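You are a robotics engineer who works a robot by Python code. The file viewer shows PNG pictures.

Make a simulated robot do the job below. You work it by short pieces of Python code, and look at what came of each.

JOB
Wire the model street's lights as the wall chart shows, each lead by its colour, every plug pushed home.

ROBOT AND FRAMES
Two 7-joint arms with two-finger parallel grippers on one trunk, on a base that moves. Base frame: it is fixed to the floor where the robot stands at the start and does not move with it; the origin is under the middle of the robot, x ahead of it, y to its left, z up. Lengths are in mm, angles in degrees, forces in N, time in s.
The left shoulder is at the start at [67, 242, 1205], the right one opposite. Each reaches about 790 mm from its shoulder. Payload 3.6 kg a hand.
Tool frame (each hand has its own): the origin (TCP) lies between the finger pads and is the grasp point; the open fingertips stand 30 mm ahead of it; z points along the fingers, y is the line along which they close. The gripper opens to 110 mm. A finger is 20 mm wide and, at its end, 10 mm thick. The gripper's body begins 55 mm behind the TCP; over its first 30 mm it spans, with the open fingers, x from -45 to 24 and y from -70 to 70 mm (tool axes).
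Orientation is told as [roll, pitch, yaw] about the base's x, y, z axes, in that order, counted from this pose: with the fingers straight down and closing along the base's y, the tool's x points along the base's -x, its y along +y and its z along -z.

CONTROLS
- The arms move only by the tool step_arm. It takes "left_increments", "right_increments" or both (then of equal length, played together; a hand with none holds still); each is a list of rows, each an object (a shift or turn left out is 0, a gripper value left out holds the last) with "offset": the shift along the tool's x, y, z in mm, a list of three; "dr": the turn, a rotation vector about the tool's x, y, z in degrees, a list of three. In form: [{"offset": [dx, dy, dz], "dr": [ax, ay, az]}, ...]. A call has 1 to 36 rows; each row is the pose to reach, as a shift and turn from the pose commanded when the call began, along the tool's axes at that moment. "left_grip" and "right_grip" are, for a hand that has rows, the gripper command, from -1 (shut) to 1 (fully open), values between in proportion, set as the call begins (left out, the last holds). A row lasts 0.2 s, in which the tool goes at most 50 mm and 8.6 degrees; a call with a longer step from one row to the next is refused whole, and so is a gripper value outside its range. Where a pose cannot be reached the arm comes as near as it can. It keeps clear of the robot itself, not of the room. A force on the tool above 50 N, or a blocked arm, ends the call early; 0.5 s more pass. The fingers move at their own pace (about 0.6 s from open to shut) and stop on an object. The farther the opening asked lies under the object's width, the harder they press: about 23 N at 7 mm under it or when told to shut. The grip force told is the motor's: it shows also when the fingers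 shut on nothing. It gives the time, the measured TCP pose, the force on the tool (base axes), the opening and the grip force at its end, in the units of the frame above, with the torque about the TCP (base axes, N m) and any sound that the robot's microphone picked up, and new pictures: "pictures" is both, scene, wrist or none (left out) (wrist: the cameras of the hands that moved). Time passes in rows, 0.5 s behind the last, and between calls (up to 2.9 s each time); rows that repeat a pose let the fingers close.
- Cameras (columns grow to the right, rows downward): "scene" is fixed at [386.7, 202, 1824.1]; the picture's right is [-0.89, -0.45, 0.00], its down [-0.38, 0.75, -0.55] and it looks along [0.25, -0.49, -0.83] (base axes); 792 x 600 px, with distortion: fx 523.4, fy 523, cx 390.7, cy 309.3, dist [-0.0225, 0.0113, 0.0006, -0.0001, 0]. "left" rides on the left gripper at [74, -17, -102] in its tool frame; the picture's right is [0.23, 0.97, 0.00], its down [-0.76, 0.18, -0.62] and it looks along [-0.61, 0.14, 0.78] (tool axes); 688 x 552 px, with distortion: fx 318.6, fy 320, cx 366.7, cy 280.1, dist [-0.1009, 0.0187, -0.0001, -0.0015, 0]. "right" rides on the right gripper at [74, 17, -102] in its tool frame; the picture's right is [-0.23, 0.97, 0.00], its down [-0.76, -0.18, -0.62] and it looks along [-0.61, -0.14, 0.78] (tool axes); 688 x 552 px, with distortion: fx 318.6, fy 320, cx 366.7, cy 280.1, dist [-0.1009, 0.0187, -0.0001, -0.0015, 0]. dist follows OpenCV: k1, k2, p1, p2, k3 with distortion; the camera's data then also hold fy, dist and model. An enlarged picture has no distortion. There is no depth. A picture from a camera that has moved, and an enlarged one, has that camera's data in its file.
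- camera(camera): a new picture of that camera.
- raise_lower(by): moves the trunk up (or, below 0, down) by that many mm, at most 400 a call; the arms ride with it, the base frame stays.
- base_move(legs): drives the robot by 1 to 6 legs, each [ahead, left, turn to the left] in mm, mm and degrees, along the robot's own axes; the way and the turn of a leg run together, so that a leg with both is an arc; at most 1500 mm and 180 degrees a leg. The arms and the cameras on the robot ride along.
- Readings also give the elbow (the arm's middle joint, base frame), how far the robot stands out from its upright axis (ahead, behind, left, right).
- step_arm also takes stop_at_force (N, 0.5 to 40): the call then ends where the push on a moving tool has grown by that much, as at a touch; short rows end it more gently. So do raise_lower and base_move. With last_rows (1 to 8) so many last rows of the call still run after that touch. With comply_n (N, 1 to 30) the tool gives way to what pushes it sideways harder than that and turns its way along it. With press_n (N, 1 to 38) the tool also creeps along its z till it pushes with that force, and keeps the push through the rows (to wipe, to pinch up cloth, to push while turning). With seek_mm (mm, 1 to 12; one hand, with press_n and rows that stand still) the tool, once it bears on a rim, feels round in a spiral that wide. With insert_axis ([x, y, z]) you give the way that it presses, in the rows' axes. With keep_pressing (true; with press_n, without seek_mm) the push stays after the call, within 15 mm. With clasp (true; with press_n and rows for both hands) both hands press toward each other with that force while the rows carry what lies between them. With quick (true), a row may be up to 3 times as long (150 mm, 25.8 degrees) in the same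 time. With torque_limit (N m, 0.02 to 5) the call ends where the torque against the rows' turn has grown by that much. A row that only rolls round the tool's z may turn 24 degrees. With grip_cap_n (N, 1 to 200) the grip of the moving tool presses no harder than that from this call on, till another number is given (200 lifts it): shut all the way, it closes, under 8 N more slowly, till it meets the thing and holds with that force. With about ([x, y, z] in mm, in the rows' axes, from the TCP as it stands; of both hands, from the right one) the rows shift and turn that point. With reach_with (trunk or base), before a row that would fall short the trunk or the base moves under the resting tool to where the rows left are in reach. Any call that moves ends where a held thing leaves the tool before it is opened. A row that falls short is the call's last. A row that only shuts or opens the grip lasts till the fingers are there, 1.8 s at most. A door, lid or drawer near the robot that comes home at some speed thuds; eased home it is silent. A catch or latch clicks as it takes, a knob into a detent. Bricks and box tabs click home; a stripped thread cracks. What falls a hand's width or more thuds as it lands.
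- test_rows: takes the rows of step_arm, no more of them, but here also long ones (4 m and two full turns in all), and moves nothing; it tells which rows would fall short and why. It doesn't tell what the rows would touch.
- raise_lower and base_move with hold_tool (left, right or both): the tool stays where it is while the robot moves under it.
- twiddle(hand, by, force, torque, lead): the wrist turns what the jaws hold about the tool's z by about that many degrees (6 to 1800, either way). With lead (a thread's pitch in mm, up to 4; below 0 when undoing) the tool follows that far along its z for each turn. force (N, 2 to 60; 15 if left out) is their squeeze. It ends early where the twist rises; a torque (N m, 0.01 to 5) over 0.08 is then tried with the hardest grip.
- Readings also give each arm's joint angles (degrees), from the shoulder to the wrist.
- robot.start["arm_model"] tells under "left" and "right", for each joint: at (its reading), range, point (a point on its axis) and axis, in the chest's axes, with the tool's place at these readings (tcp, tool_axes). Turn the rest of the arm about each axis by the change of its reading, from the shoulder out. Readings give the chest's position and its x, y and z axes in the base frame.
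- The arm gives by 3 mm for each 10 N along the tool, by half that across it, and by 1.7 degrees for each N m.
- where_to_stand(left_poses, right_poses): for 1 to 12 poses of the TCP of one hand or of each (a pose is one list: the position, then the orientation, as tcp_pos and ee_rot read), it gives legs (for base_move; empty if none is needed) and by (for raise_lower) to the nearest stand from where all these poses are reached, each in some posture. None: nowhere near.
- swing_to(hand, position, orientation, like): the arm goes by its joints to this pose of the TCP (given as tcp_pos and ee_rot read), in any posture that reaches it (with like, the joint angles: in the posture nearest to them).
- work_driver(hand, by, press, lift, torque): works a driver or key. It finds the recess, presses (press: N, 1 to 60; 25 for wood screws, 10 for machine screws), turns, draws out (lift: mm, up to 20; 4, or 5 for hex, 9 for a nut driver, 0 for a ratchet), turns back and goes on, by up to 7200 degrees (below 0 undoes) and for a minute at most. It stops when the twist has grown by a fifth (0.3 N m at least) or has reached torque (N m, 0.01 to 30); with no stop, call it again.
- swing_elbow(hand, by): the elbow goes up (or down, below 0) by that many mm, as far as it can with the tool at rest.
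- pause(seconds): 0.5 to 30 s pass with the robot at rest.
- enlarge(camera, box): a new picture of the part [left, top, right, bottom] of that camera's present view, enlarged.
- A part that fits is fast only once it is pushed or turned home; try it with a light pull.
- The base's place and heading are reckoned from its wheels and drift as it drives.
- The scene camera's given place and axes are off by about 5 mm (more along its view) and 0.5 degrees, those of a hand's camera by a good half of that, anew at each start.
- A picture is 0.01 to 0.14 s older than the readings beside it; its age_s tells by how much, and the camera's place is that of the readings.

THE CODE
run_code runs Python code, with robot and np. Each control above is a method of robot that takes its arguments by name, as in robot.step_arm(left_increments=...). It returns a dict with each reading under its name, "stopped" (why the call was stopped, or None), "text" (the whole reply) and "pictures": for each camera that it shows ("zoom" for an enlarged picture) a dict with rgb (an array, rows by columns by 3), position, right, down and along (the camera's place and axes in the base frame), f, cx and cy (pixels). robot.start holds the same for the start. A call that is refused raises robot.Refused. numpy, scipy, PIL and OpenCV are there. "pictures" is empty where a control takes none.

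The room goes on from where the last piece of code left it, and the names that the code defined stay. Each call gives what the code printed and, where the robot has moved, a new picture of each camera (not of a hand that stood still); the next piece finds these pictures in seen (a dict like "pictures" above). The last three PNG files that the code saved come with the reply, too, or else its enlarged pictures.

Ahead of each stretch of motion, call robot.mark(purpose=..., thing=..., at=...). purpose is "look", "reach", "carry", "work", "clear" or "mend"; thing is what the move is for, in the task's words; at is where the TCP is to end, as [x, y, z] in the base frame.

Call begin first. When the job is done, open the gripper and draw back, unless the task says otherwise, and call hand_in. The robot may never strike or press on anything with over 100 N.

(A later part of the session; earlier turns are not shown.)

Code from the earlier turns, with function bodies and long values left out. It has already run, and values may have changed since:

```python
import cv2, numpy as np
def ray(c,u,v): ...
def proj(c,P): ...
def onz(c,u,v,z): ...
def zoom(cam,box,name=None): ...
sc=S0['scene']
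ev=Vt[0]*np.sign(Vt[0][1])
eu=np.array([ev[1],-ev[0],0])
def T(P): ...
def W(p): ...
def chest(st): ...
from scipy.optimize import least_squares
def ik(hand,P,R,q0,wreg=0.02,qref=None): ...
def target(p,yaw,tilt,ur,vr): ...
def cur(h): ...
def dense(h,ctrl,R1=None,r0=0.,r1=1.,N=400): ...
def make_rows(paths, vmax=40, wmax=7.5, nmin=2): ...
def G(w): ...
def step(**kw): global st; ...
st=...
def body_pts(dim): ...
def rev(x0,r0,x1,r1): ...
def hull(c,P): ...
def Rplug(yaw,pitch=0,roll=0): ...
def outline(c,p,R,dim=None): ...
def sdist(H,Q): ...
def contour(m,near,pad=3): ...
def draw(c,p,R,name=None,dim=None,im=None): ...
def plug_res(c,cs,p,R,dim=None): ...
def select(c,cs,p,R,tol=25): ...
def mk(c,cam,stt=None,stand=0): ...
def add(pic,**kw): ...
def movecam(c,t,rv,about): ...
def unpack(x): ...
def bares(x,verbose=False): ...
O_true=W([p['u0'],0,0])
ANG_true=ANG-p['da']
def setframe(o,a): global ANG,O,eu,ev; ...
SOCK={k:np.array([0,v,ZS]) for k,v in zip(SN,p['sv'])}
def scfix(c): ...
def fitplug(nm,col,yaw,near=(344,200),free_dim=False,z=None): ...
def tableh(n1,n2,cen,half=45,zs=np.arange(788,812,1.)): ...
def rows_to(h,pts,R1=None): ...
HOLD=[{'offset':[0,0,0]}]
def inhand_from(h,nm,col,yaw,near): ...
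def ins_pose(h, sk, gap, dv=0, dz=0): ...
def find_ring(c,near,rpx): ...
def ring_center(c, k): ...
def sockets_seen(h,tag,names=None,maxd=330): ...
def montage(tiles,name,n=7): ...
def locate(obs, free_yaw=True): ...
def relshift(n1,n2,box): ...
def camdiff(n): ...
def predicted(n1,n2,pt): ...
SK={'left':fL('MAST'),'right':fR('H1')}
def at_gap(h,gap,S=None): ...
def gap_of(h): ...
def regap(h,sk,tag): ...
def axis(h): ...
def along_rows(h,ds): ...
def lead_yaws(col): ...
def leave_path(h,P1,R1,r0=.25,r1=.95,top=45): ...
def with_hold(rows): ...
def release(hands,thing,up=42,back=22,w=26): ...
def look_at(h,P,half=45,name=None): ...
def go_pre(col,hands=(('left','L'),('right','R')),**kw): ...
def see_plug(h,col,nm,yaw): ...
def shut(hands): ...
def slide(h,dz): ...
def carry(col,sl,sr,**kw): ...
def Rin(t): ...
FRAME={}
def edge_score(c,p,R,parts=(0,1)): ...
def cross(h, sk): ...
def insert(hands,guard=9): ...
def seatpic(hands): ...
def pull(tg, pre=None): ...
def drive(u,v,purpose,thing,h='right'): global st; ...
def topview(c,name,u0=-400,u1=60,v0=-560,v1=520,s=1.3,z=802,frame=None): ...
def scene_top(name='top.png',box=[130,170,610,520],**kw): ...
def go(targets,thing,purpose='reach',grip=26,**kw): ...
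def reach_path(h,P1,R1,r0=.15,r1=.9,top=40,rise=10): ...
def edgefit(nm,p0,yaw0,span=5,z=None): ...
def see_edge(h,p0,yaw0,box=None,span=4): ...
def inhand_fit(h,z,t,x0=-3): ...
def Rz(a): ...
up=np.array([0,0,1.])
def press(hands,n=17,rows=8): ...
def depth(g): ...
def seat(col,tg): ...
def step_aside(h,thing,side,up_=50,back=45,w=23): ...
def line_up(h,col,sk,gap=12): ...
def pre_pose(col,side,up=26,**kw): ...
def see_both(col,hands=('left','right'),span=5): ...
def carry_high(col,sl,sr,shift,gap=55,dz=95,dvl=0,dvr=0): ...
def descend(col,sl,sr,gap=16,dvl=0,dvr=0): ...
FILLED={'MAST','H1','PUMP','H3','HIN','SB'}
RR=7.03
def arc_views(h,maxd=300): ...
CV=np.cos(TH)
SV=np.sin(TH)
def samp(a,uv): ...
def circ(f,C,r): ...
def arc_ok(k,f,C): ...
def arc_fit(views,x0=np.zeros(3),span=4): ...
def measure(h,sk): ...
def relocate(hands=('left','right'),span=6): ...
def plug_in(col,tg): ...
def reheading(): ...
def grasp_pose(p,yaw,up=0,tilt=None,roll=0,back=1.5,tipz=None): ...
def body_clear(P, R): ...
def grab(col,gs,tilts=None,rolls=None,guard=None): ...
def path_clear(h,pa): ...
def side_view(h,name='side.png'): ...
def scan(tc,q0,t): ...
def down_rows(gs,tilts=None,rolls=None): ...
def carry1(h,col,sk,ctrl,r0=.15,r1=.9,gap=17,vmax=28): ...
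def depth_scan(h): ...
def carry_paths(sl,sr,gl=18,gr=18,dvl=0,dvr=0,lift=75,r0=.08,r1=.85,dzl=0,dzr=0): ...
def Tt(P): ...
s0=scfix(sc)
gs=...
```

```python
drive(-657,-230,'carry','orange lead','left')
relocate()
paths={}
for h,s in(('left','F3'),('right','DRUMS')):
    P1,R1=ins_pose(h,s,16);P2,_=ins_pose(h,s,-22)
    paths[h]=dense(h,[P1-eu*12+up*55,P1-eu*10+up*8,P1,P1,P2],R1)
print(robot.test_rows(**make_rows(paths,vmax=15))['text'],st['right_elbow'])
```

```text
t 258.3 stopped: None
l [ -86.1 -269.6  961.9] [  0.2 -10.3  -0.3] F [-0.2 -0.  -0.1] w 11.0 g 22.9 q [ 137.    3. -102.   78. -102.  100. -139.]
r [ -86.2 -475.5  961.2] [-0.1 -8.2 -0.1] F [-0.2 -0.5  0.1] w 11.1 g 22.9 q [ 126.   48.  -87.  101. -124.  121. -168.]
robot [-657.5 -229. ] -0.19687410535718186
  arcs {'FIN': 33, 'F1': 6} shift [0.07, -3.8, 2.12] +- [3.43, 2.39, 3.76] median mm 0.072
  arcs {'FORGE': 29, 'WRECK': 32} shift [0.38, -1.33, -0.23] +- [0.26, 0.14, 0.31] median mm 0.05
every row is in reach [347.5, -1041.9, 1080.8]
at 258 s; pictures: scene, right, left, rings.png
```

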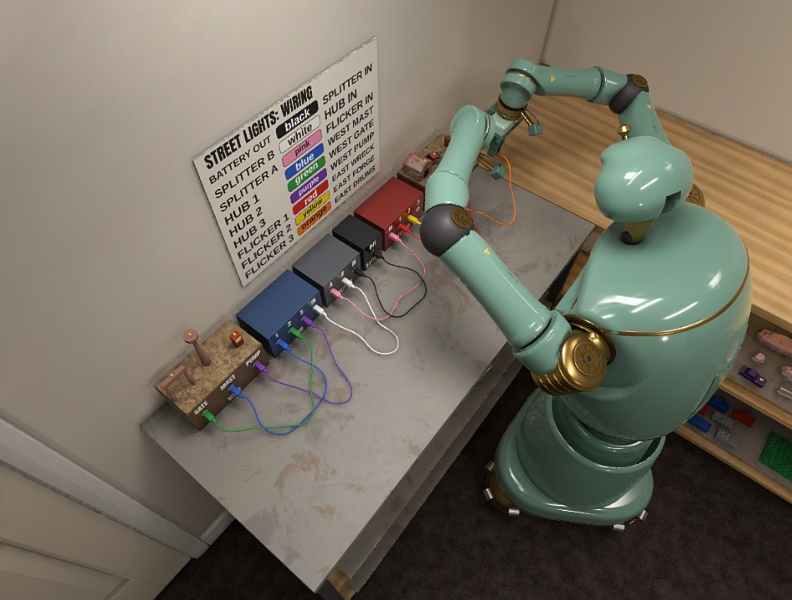

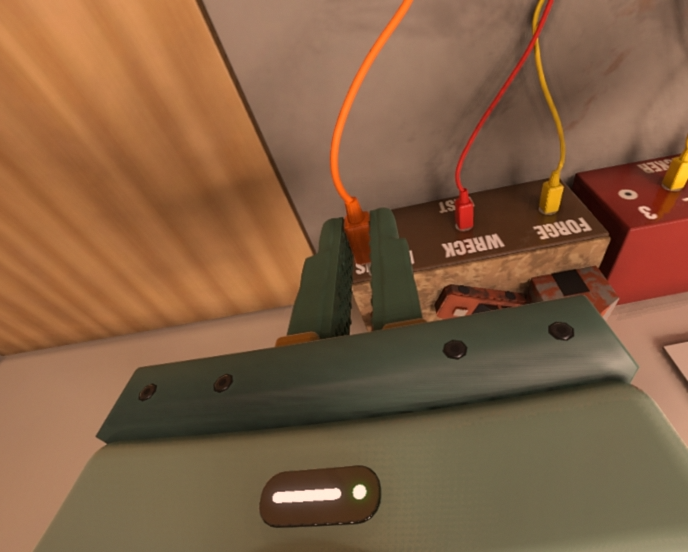

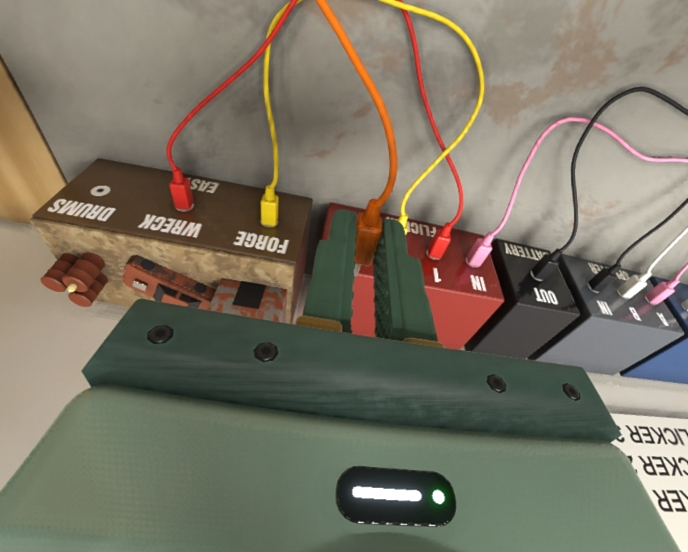

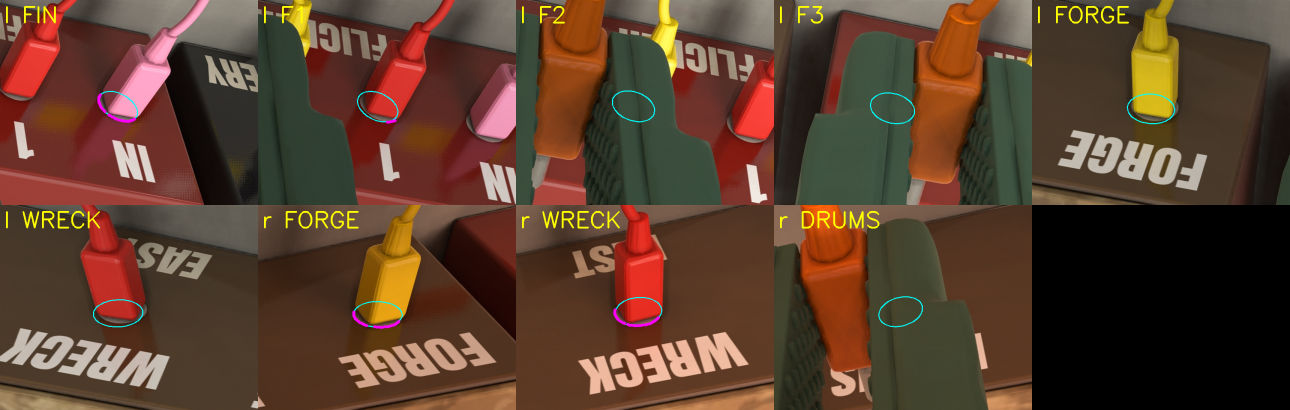

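```python
def arc_fit(views,x0=np.zeros(3),span=4):
    v0=T(views[0][1]['position'])[1]
    def Cof(k,x):
        d=SOCK[k][1]-v0;return W(SOCK[k]+x[:3]+[-np.radians(x[3])*d,0,np.radians(x[4])*d])
    def score(x):
        s=0
        for k,f in views:
            C=Cof(k,x);a=circ(f,C,RR-.5);d=samp(f['g'],a)-samp(f['g'],circ(f,C,RR+.5))
            s+=(np.clip(d,0,.5)*(samp(f['sat'],a)<.4)*OK[k]).sum()
        return s
    X0=np.r_[x0,0,0];OK={k:arc_ok(k,f,Cof(k,X0)) for k,f in views};g=np.arange(-span,span+.01,1.)
    x=max((X0+[a,b,c,0,0] for a in g for b in g for c in g),key=score)
    x=max((x+[a,b,c,y,0] for a in(-1,-.5,0,.5,1) for b in(-.5,0,.5) for c in(-1,-.5,0,.5,1) for y in(-.6,-.3,0,.3,.6)),key=score)
    for it,wd in enumerate((1.,.8,.6,.5)):
        pts=[]
        for k,f in views:
            C=Cof(k,x);rs=np.arange(RR-wd,RR+wd+.01,.05);pr=np.array([samp(f['g'],circ(f,C,r)) for r in rs]);d=pr[:-4]-pr[4:];j=d.argmax(0);r=rs[j+2]
            sat=samp(f['sat'],circ(f,C,RR-.4));ok=arc_ok(k,f,C)&(d.max(0)>.08)&(j>0)&(j<len(d)-1)&(sat<.4)
            ok&=np.roll(ok,1)|np.roll(ok,-1)
            if ok.sum()>=6:
                uv=proj(f,C+r[:,None]*(CV[:,None]*ev+SV[:,None]*up))[ok];D=np.array([ray(f,*q)[1] for q in uv]);pts.append((k,f,uv,D))
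        def res(x):
            r=[]
            for k,f,uv,D in pts:
                C=Cof(k,x);o=f['position'];Q=o+D*(((C-o)@eu)/(D@eu))[:,None];r.append((np.linalg.norm(Q-C,axis=1)-RR)/.1)
            return np.r_[np.concatenate(r),(x[:3]-x0)/3,x[3]/.25,x[4]/.08]
        s=least_squares(res,x,loss='soft_l1');x=s.x
    sd=np.sqrt(np.diag(np.linalg.inv(s.jac.T@s.jac)))*2
    print('  arcs',{k:len(uv) for k,_,uv,_ in pts},'shift',x.round(2).tolist(),'+-',sd.round(2).tolist(),'median mm',round(float(np.median(np.abs(s.fun))*.1),3))
    tiles=[];used={k:uv for k,_,uv,_ in pts}
    for k,f in views:
        im=f['rgb'].copy();cv2.polylines(im,[circ(f,Cof(k,x),RR).round().astype(np.int32)],True,(0,255,255),2)
        for q in used.get(k,[]): cv2.circle(im,tuple(np.round(q).astype(int)),4,(255,0,255),-1)
        cv2.putText(im,f['cam'][0]+' '+k,(10,60),0,2,(255,255,0),4);tiles.append(cv2.resize(im,(258,205),interpolation=cv2.INTER_AREA))
    arc_fit.place=lambda k,x=x:Cof(k,x)
    return x[:3],tiles
def measure(h,sk):
    x,t=arc_fit(arc_views(h));f=arc_fit.place;SK[h]=f(sk);FRAME[h]=f;g=gap_of(h);print('  gap',h,sk,g);return g,t
if descend('orange','F3','DRUMS'):
    _,t1=measure('left','F3');_,t2=measure('right','DRUMS');montage(t1+t2,'rings.png',5)
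    print(robot.test_rows(**{h+'_increments':rows_to(h,[at_gap(h,g)[0] for g in(10,0,-10,-21)],at_gap(h,0)[1]) for h in('left','right')})['text'])
```

```text
5 every row is in reach
t 260.0 stopped: None
l [ -50.8 -264.8  870.5] [  0.2 -10.   -0.2] F [-0.6 -0.7 -0.4] w 11.0 g 22.7 q [ 127.    1. -107.   73. -106.   92. -138.]
r [ -49.  -472.2  870.2] [-0.1 -8.1 -0.1] F [ 0.1 -0.4  0.2] w 11.1 g 23.0 q [ 115.   46.  -89.   96. -127.  109. -165.]
left joints allow a turn about the tool's z of: [30.0, -330.0] | right joints allow a turn about the tool's z of: [360.0, -10.0]
  arcs {'BAT': 37, 'FIN': 25, 'F1': 32, 'F3': 25, 'FORGE': 30, 'WRECK': 34} shift [-0.66, 0.44, 0.47, -0.38, -0.08] +- [0.05, 0.04, 0.05, 0.02, 0.02] median mm 0.063
  gap left F3 [15.5  1.  -0.8]
  arcs {'FORGE': 29, 'WRECK': 32, 'DRUMS': 16} shift [-0.54, 2.57, -0.52, -0.26, -0.05] +- [0.19, 0.05, 0.18, 0.1, 0.1] median mm 0.041
  gap right DRUMS [15.1 -0.8 -0.4]
every row is in reach
at 260 s; pictures: scene, right, left, rings.png
```

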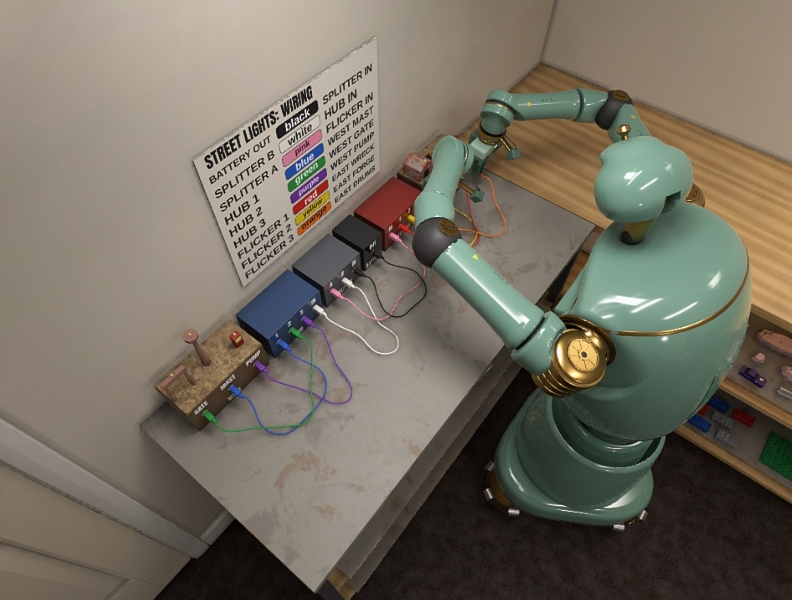

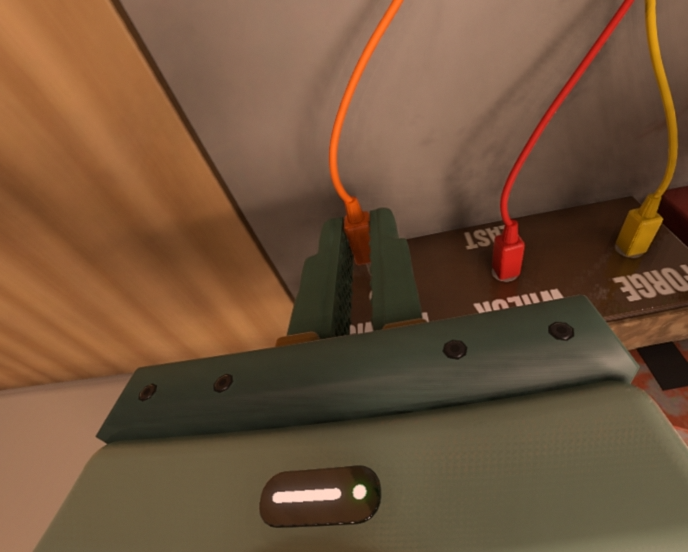

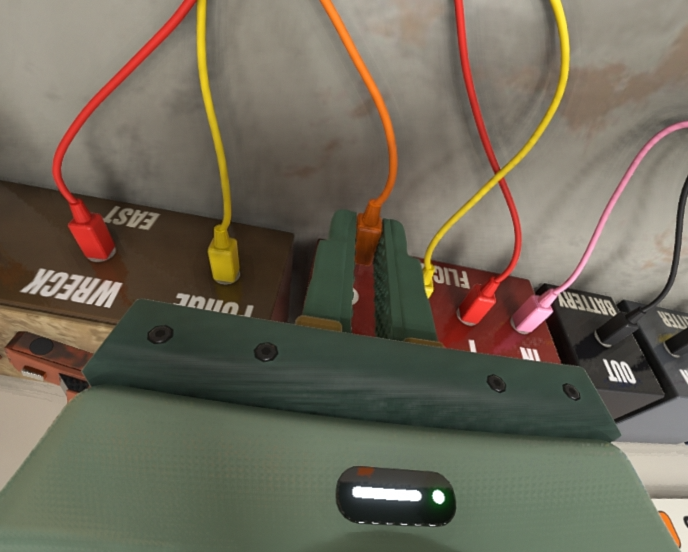

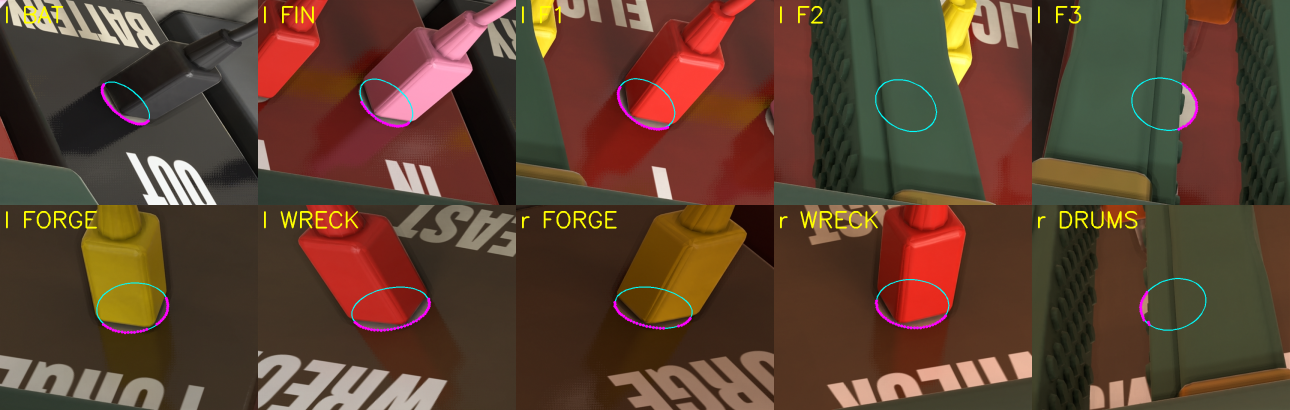

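```python
ok=seat('orange',{'left':'F3','right':'DRUMS'})
print(ok)
```

```text
t 262.1 stopped: None
l [ -24.2 -264.   870.6] [ 0.  -9.2  0.4] F [-3.6  2.4 -0.6] w 11.0 g 23.0 q [ 125.   -2. -107.   62. -104.   93. -145.]
r [ -24.8 -472.4  871. ] [ 0.  -7.4 -0.1] F [-4.6  0.7 -0.8] w 11.1 g 23.2 q [ 115.   42.  -89.   88. -126.  108. -169.]
left joints allow a turn about the tool's z of: [20.0, -330.0] | right joints allow a turn about the tool's z of: [360.0, 0.0]
  by readings {'left': array([-10.8,   2.1,  -1.2]), 'right': array([-8.7, -1. , -0. ])}
t 263.8 stopped: None
l [ -18.9 -264.1  871.3] [ 0.1 -8.6  0.4] F [-13.    5.2  -2.1] w 11.0 g 23.4 q [ 124.   -4. -108.   59. -103.   94. -148.]
r [ -18.7 -471.8  873. ] [-0.1 -7.  -0.1] F [-13.8  -1.5  -1.9] w 11.1 g 22.8 q [ 115.   41.  -90.   85. -126.  108. -170.]
left joints allow a turn about the tool's z of: [20.0, -330.0] | right joints allow a turn about the tool's z of: [360.0, 0.0] | heard: snap, snap
  arcs {'BAT': 39, 'FIN': 35, 'F1': 10, 'F2': 10, 'FORGE': 30, 'WRECK': 36} shift [-0.78, 2.18, 0.73, -0.31, -0.01] +- [0.04, 0.06, 0.05, 0.02, 0.02] median mm 0.049
  gap left F3 [-16.    0.3  -1.1]
  arcs {'FORGE': 32, 'WRECK': 34} shift [-0.76, 1.87, 1.58, -0.26, -0.02] +- [0.46, 0.17, 0.48, 0.16, 0.16] median mm 0.045
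  gap right DRUMS [-14.8   0.3  -0.3]
depth {'left': np.float64(-15.1), 'right': np.float64(-14.6)}
t 265.8 stopped: stopped in row 7 (right hand): the force on the tool changed by as much as was asked; the commanded pose now lies on the row's line, as far along as the tool got
l [ -19.3 -264.   870.8] [ 0.  -9.5  0.4] F [1.3 2.5 0.2] w 11.0 g 23.1 q [ 125.   -3. -108.   61. -104.   93. -146.]
r [ -19.1 -472.   872.6] [ 0.  -7.9  0. ] F [ 0.4  2.5 -0.4] w 11.1 g 23.1 q [ 115.   42.  -90.   87. -126.  108. -169.]
left joints allow a turn about the tool's z of: [20.0, -340.0] | right joints allow a turn about the tool's z of: [360.0, 0.0] | stopped in row 7 (right hand): the force on the tool changed by as much as was asked; the commanded pose now lies on the row's line, as far along as the tool got
  arcs {'BAT': 39, 'FIN': 35, 'F1': 12, 'F2': 14, 'FORGE': 32, 'WRECK': 36} shift [-0.74, 2.24, 0.65, -0.29, 0.02] +- [0.04, 0.06, 0.05, 0.02, 0.02] median mm 0.044
  gap left F3 [-16.    0.3  -1. ]
  arcs {'FORGE': 31, 'WRECK': 34} shift [-0.76, 1.78, 1.61, -0.22, -0.03] +- [0.49, 0.17, 0.5, 0.17, 0.17] median mm 0.044
  gap right DRUMS [-14.9   0.4  -0.3]
after pull {'left': np.float64(-15.2), 'right': np.float64(-14.7)}
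True
at 266 s; pictures: scene, right, left, seat.png
```

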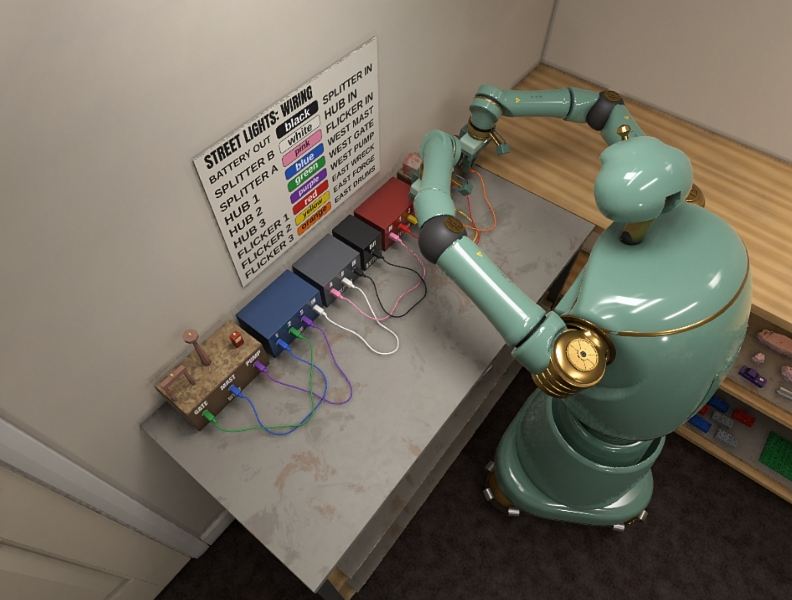

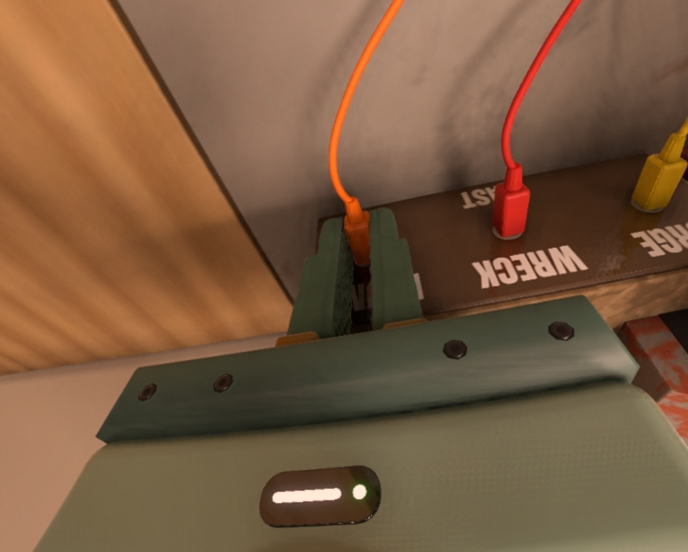

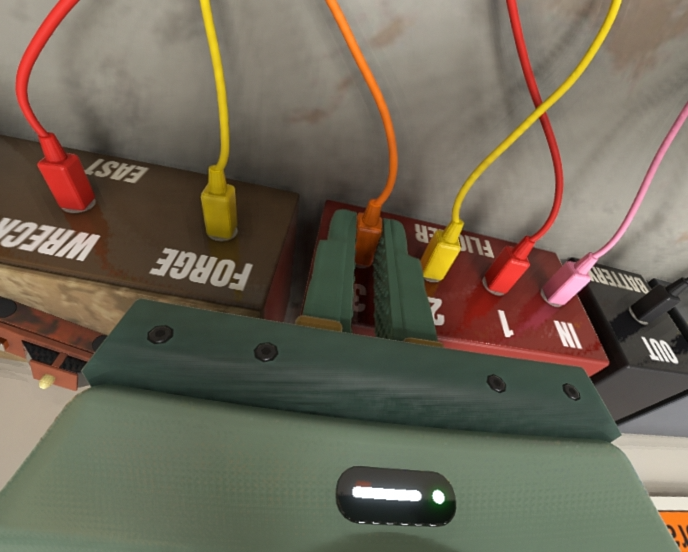

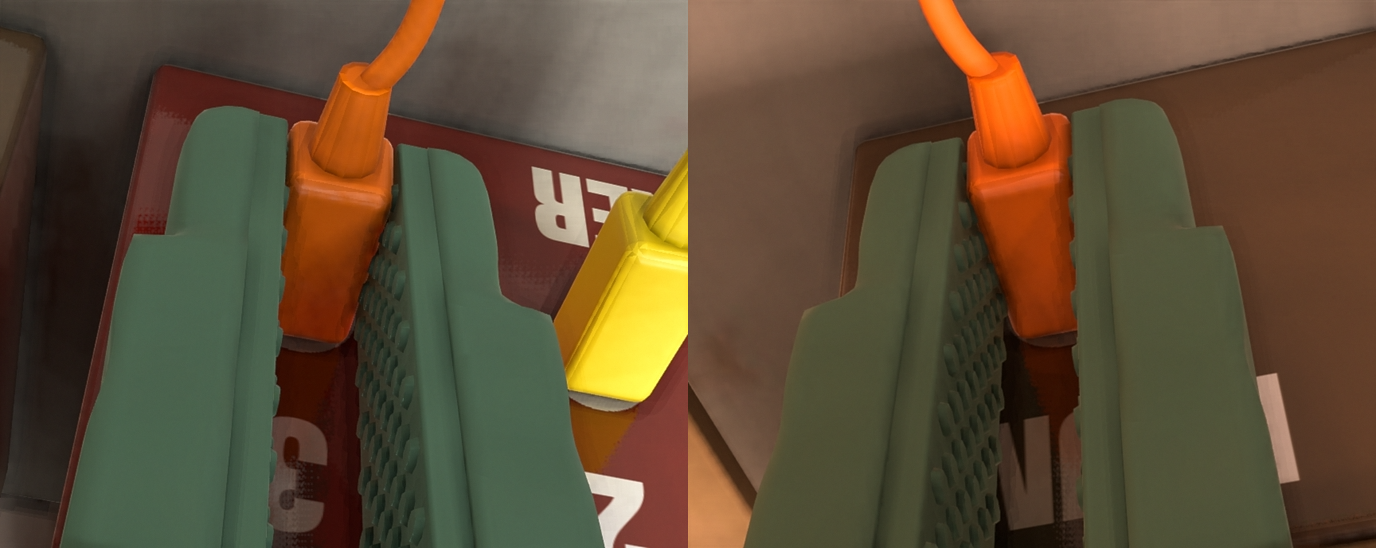

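```python
print(FILLED)
for h in ('left','right'): print(h, T(cur(h)[0]))
```

```text
{'FORGE', 'PUMP', 'MAST', 'H3', 'SB', 'HIN', 'FIN', 'H2', 'WRECK', 'H1', 'F2', 'DRUMS', 'SIN', 'F1', 'SA', 'GATE', 'BAT', 'F3'}
left [ -19.3 -264.   870.8]
right [ -19.1 -472.   872.6]
at 266 s; pictures: none, as the robot has not moved
```

```python
paths={}
for h in ('left','right'):
    P0,R_=cur(h)
    paths[h]=dense(h,[P0-R_[:,2]*70,P0-R_[:,2]*100+[0,0,20],P0+[0,0,130]-eu*110])
rows=with_hold(make_rows(paths,vmax=30))
print(len(rows['left_increments']), HOLD)
for h in paths: print(h, T(paths[h][0][[50,100,150,200,300,399]]) if False else [T(p) for p in paths[h][0][[50,100,200,300,399]]])
r=robot.test_rows(**rows); print(r['text'])
```

```text
9 [{'offset': [0, 0, 0]}]
left [array([ -23.5, -264. ,  895.8]), array([ -28.2, -264. ,  918.7]), array([ -43.6, -264.1,  957.6]), array([ -74.6, -264.1,  985.6]), array([-129.3, -264. , 1000.8])]
right [array([ -22.6, -472. ,  897.7]), array([ -26.8, -472. ,  920.7]), array([ -41.7, -472. ,  959.7]), array([ -73. , -472. ,  987.6]), array([-129.1, -472. , 1002.6])]
every row is in reach
at 266 s; pictures: scene
```

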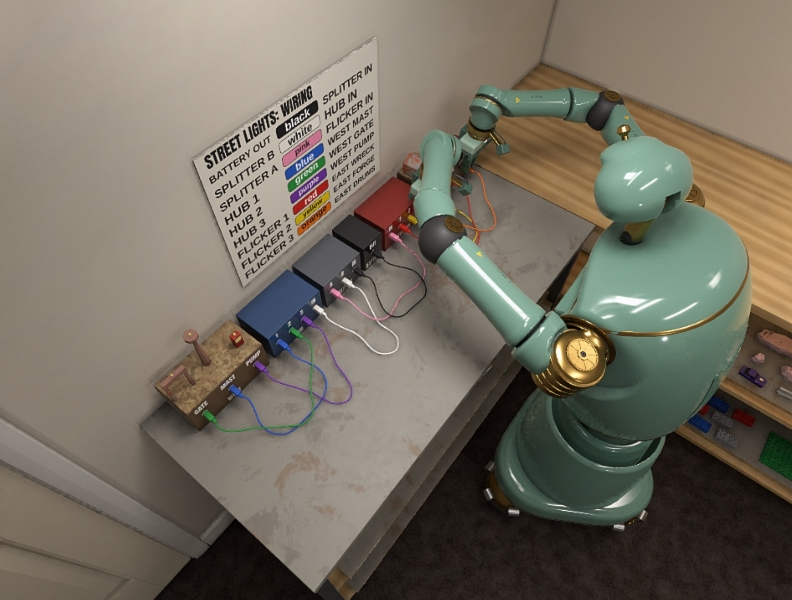

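```python
robot.mark(purpose='clear',thing='orange lead',at=[float(x) for x in paths['left'][0][-1]])
step(**rows,left_grip=G(24),right_grip=G(24))
print(st['text'] if isinstance(st,dict) and 'text' in st else st)
```

```text
t 268.3 stopped: None
l [-127.5 -263.  1000.5] [ 0.  -9.6  0.4] F [-0.5  0.1  0.3] w 24.1 g 0.0 q [ 143.    5.  -99.   84.  -98.  104. -136.]
r [-128.9 -472.9 1002.4] [ 0.1 -8.   0. ] F [ 0.7 -0.3 -0.2] w 24.0 g 0.2 q [ 137.   51.  -91.  107. -118.  124. -166.]
left joints allow a turn about the tool's z of: [30.0, -330.0] | right joints allow a turn about the tool's z of: [360.0, -10.0]
time_s: 268.3
left_tcp_pos: [607.3, -668.5, 1000.5]
left_ee_rot: [0.0, -9.6, -12.2]
left_contact_force: [-0.5, 0.2, 0.3]
left_ft_torque: [-0.01, -0.01, 0.01]
left_width: 24.1
left_gripper_force: 0.0
left_joint angles: [143.3, 4.8, -99.3, 83.9, -98.0, 104.0, -136.0]
left_elbow: [541.0, -372.2, 1183.9]
right_tcp_pos: [560.1, -873.0, 1002.4]
right_ee_rot: [0.1, -8.0, -12.6]
right_contact_force: [0.6, -0.4, -0.2]
right_ft_torque: [0.0, 0.0, 0.03]
right_width: 24.0
right_gripper_force: 0.2
right_joint angles: [136.7, 51.0, -90.8, 106.9, -117.5, 124.0, -166.1]
right_elbow: [320.3, -1047.9, 1112.3]
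left joints allow a turn about the tool's z of: [30.0, -330.0]
right joints allow a turn about the tool's z of: [360.0, -10.0]
trunk travel left (down, up): [-133.0, 630.0]
robot x, y, heading: [97.9, -516.6, -12.7]
stands out: [566.0, 301.0, 306.0, 531.0]
chest position: [214.4, -545.9, 1017.2]
chest axes: [[0.9184, -0.206, -0.3378], [0.2189, 0.9757, 0.0001], [0.3296, -0.0741, 0.9412]]
at 268 s; pictures: scene, right, left
```

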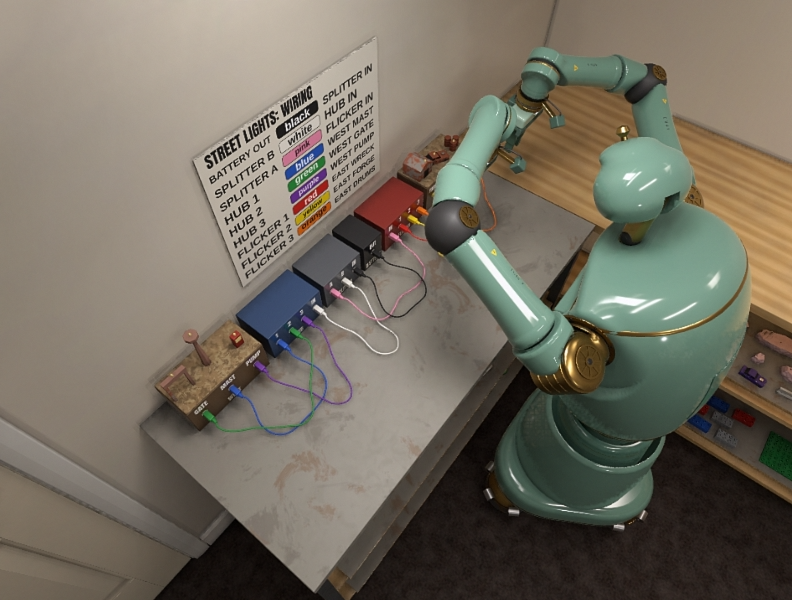

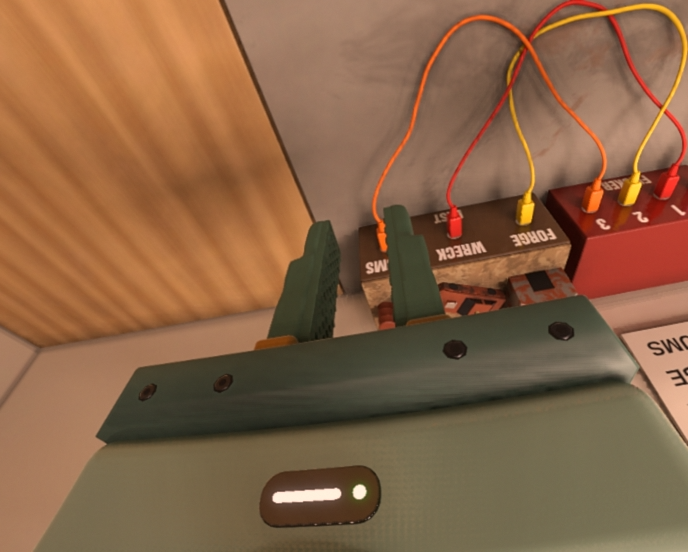

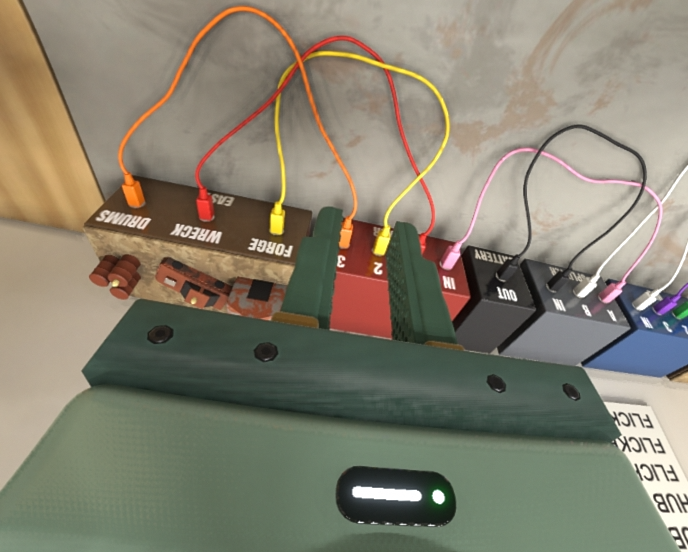

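```python
from PIL import Image
def enl(cam,box):
    return robot.enlarge(camera=cam,box=box)['pictures']['zoom']['rgb']
a=enl('scene',[150,290,330,440]); b=enl('scene',[260,200,440,350]); c=enl('scene',[185,30,395,290])
d=enl('left',[80,140,380,300])[::-1,::-1]; e=enl('left',[400,200,688,380])[::-1,::-1]; f=enl('right',[350,140,688,290])[::-1,::-1]
def hcat(ims,H=600):
    return np.hstack([np.array(Image.fromarray(np.ascontiguousarray(i)).resize((int(i.shape[1]*H/i.shape[0]),H))) for i in ims])
Image.fromarray(hcat([a,b])).save('fin1.png');Image.fromarray(hcat([e,d],450)).save('fin2.png');Image.fromarray(hcat([c,f],500)).save('fin3.png')
```

```text
at 268 s; pictures: fin1.png, fin2.png, fin3.png
```

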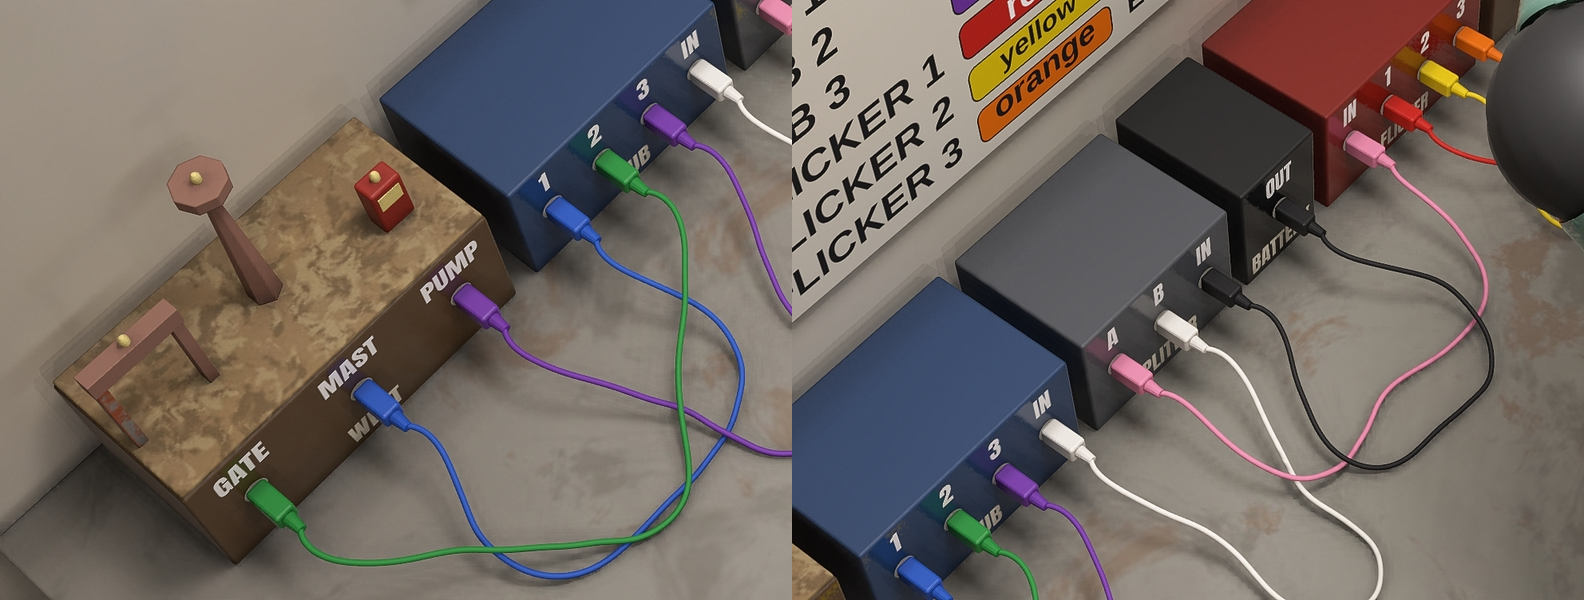

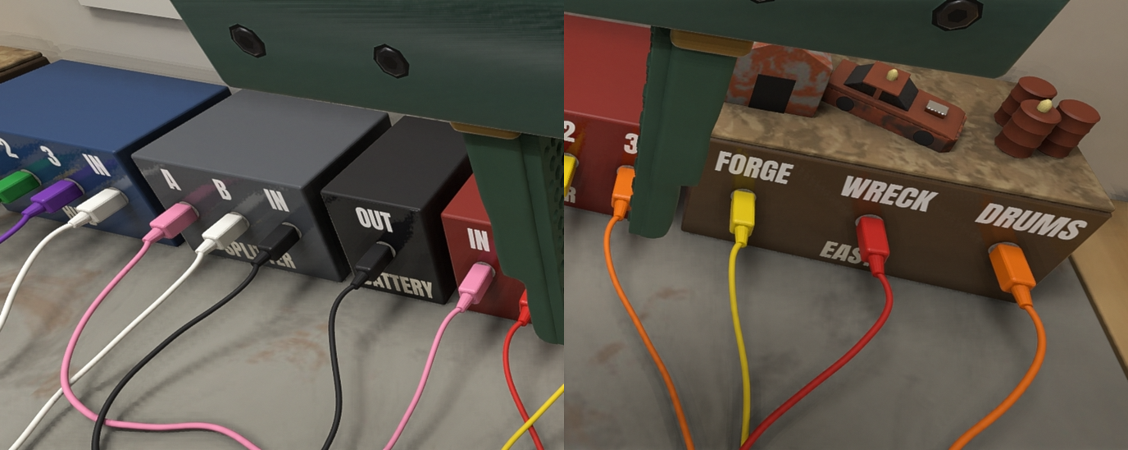

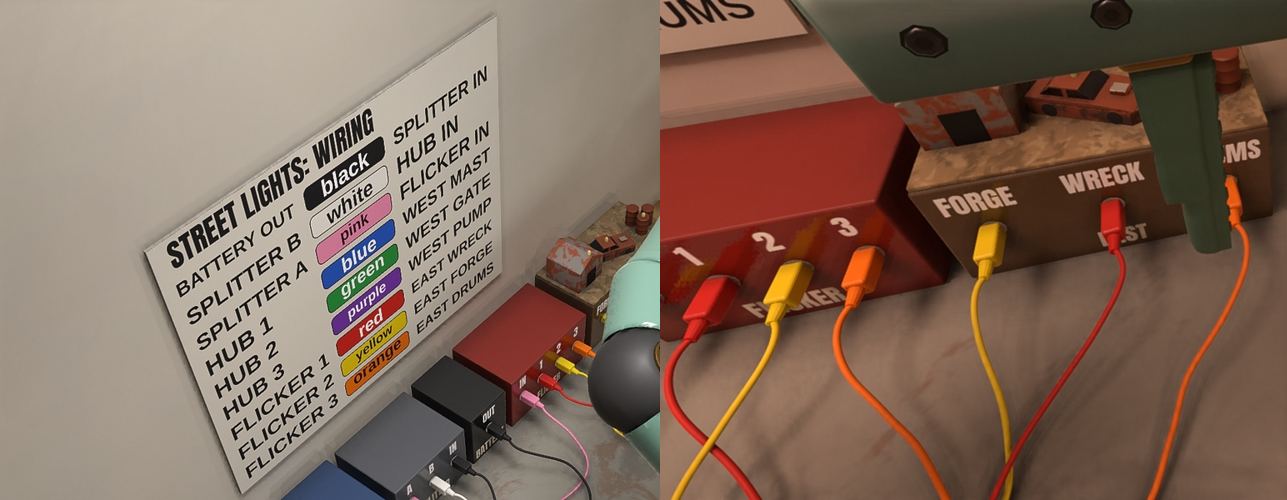

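Request:
hand_in()

```text
Handed in.
```

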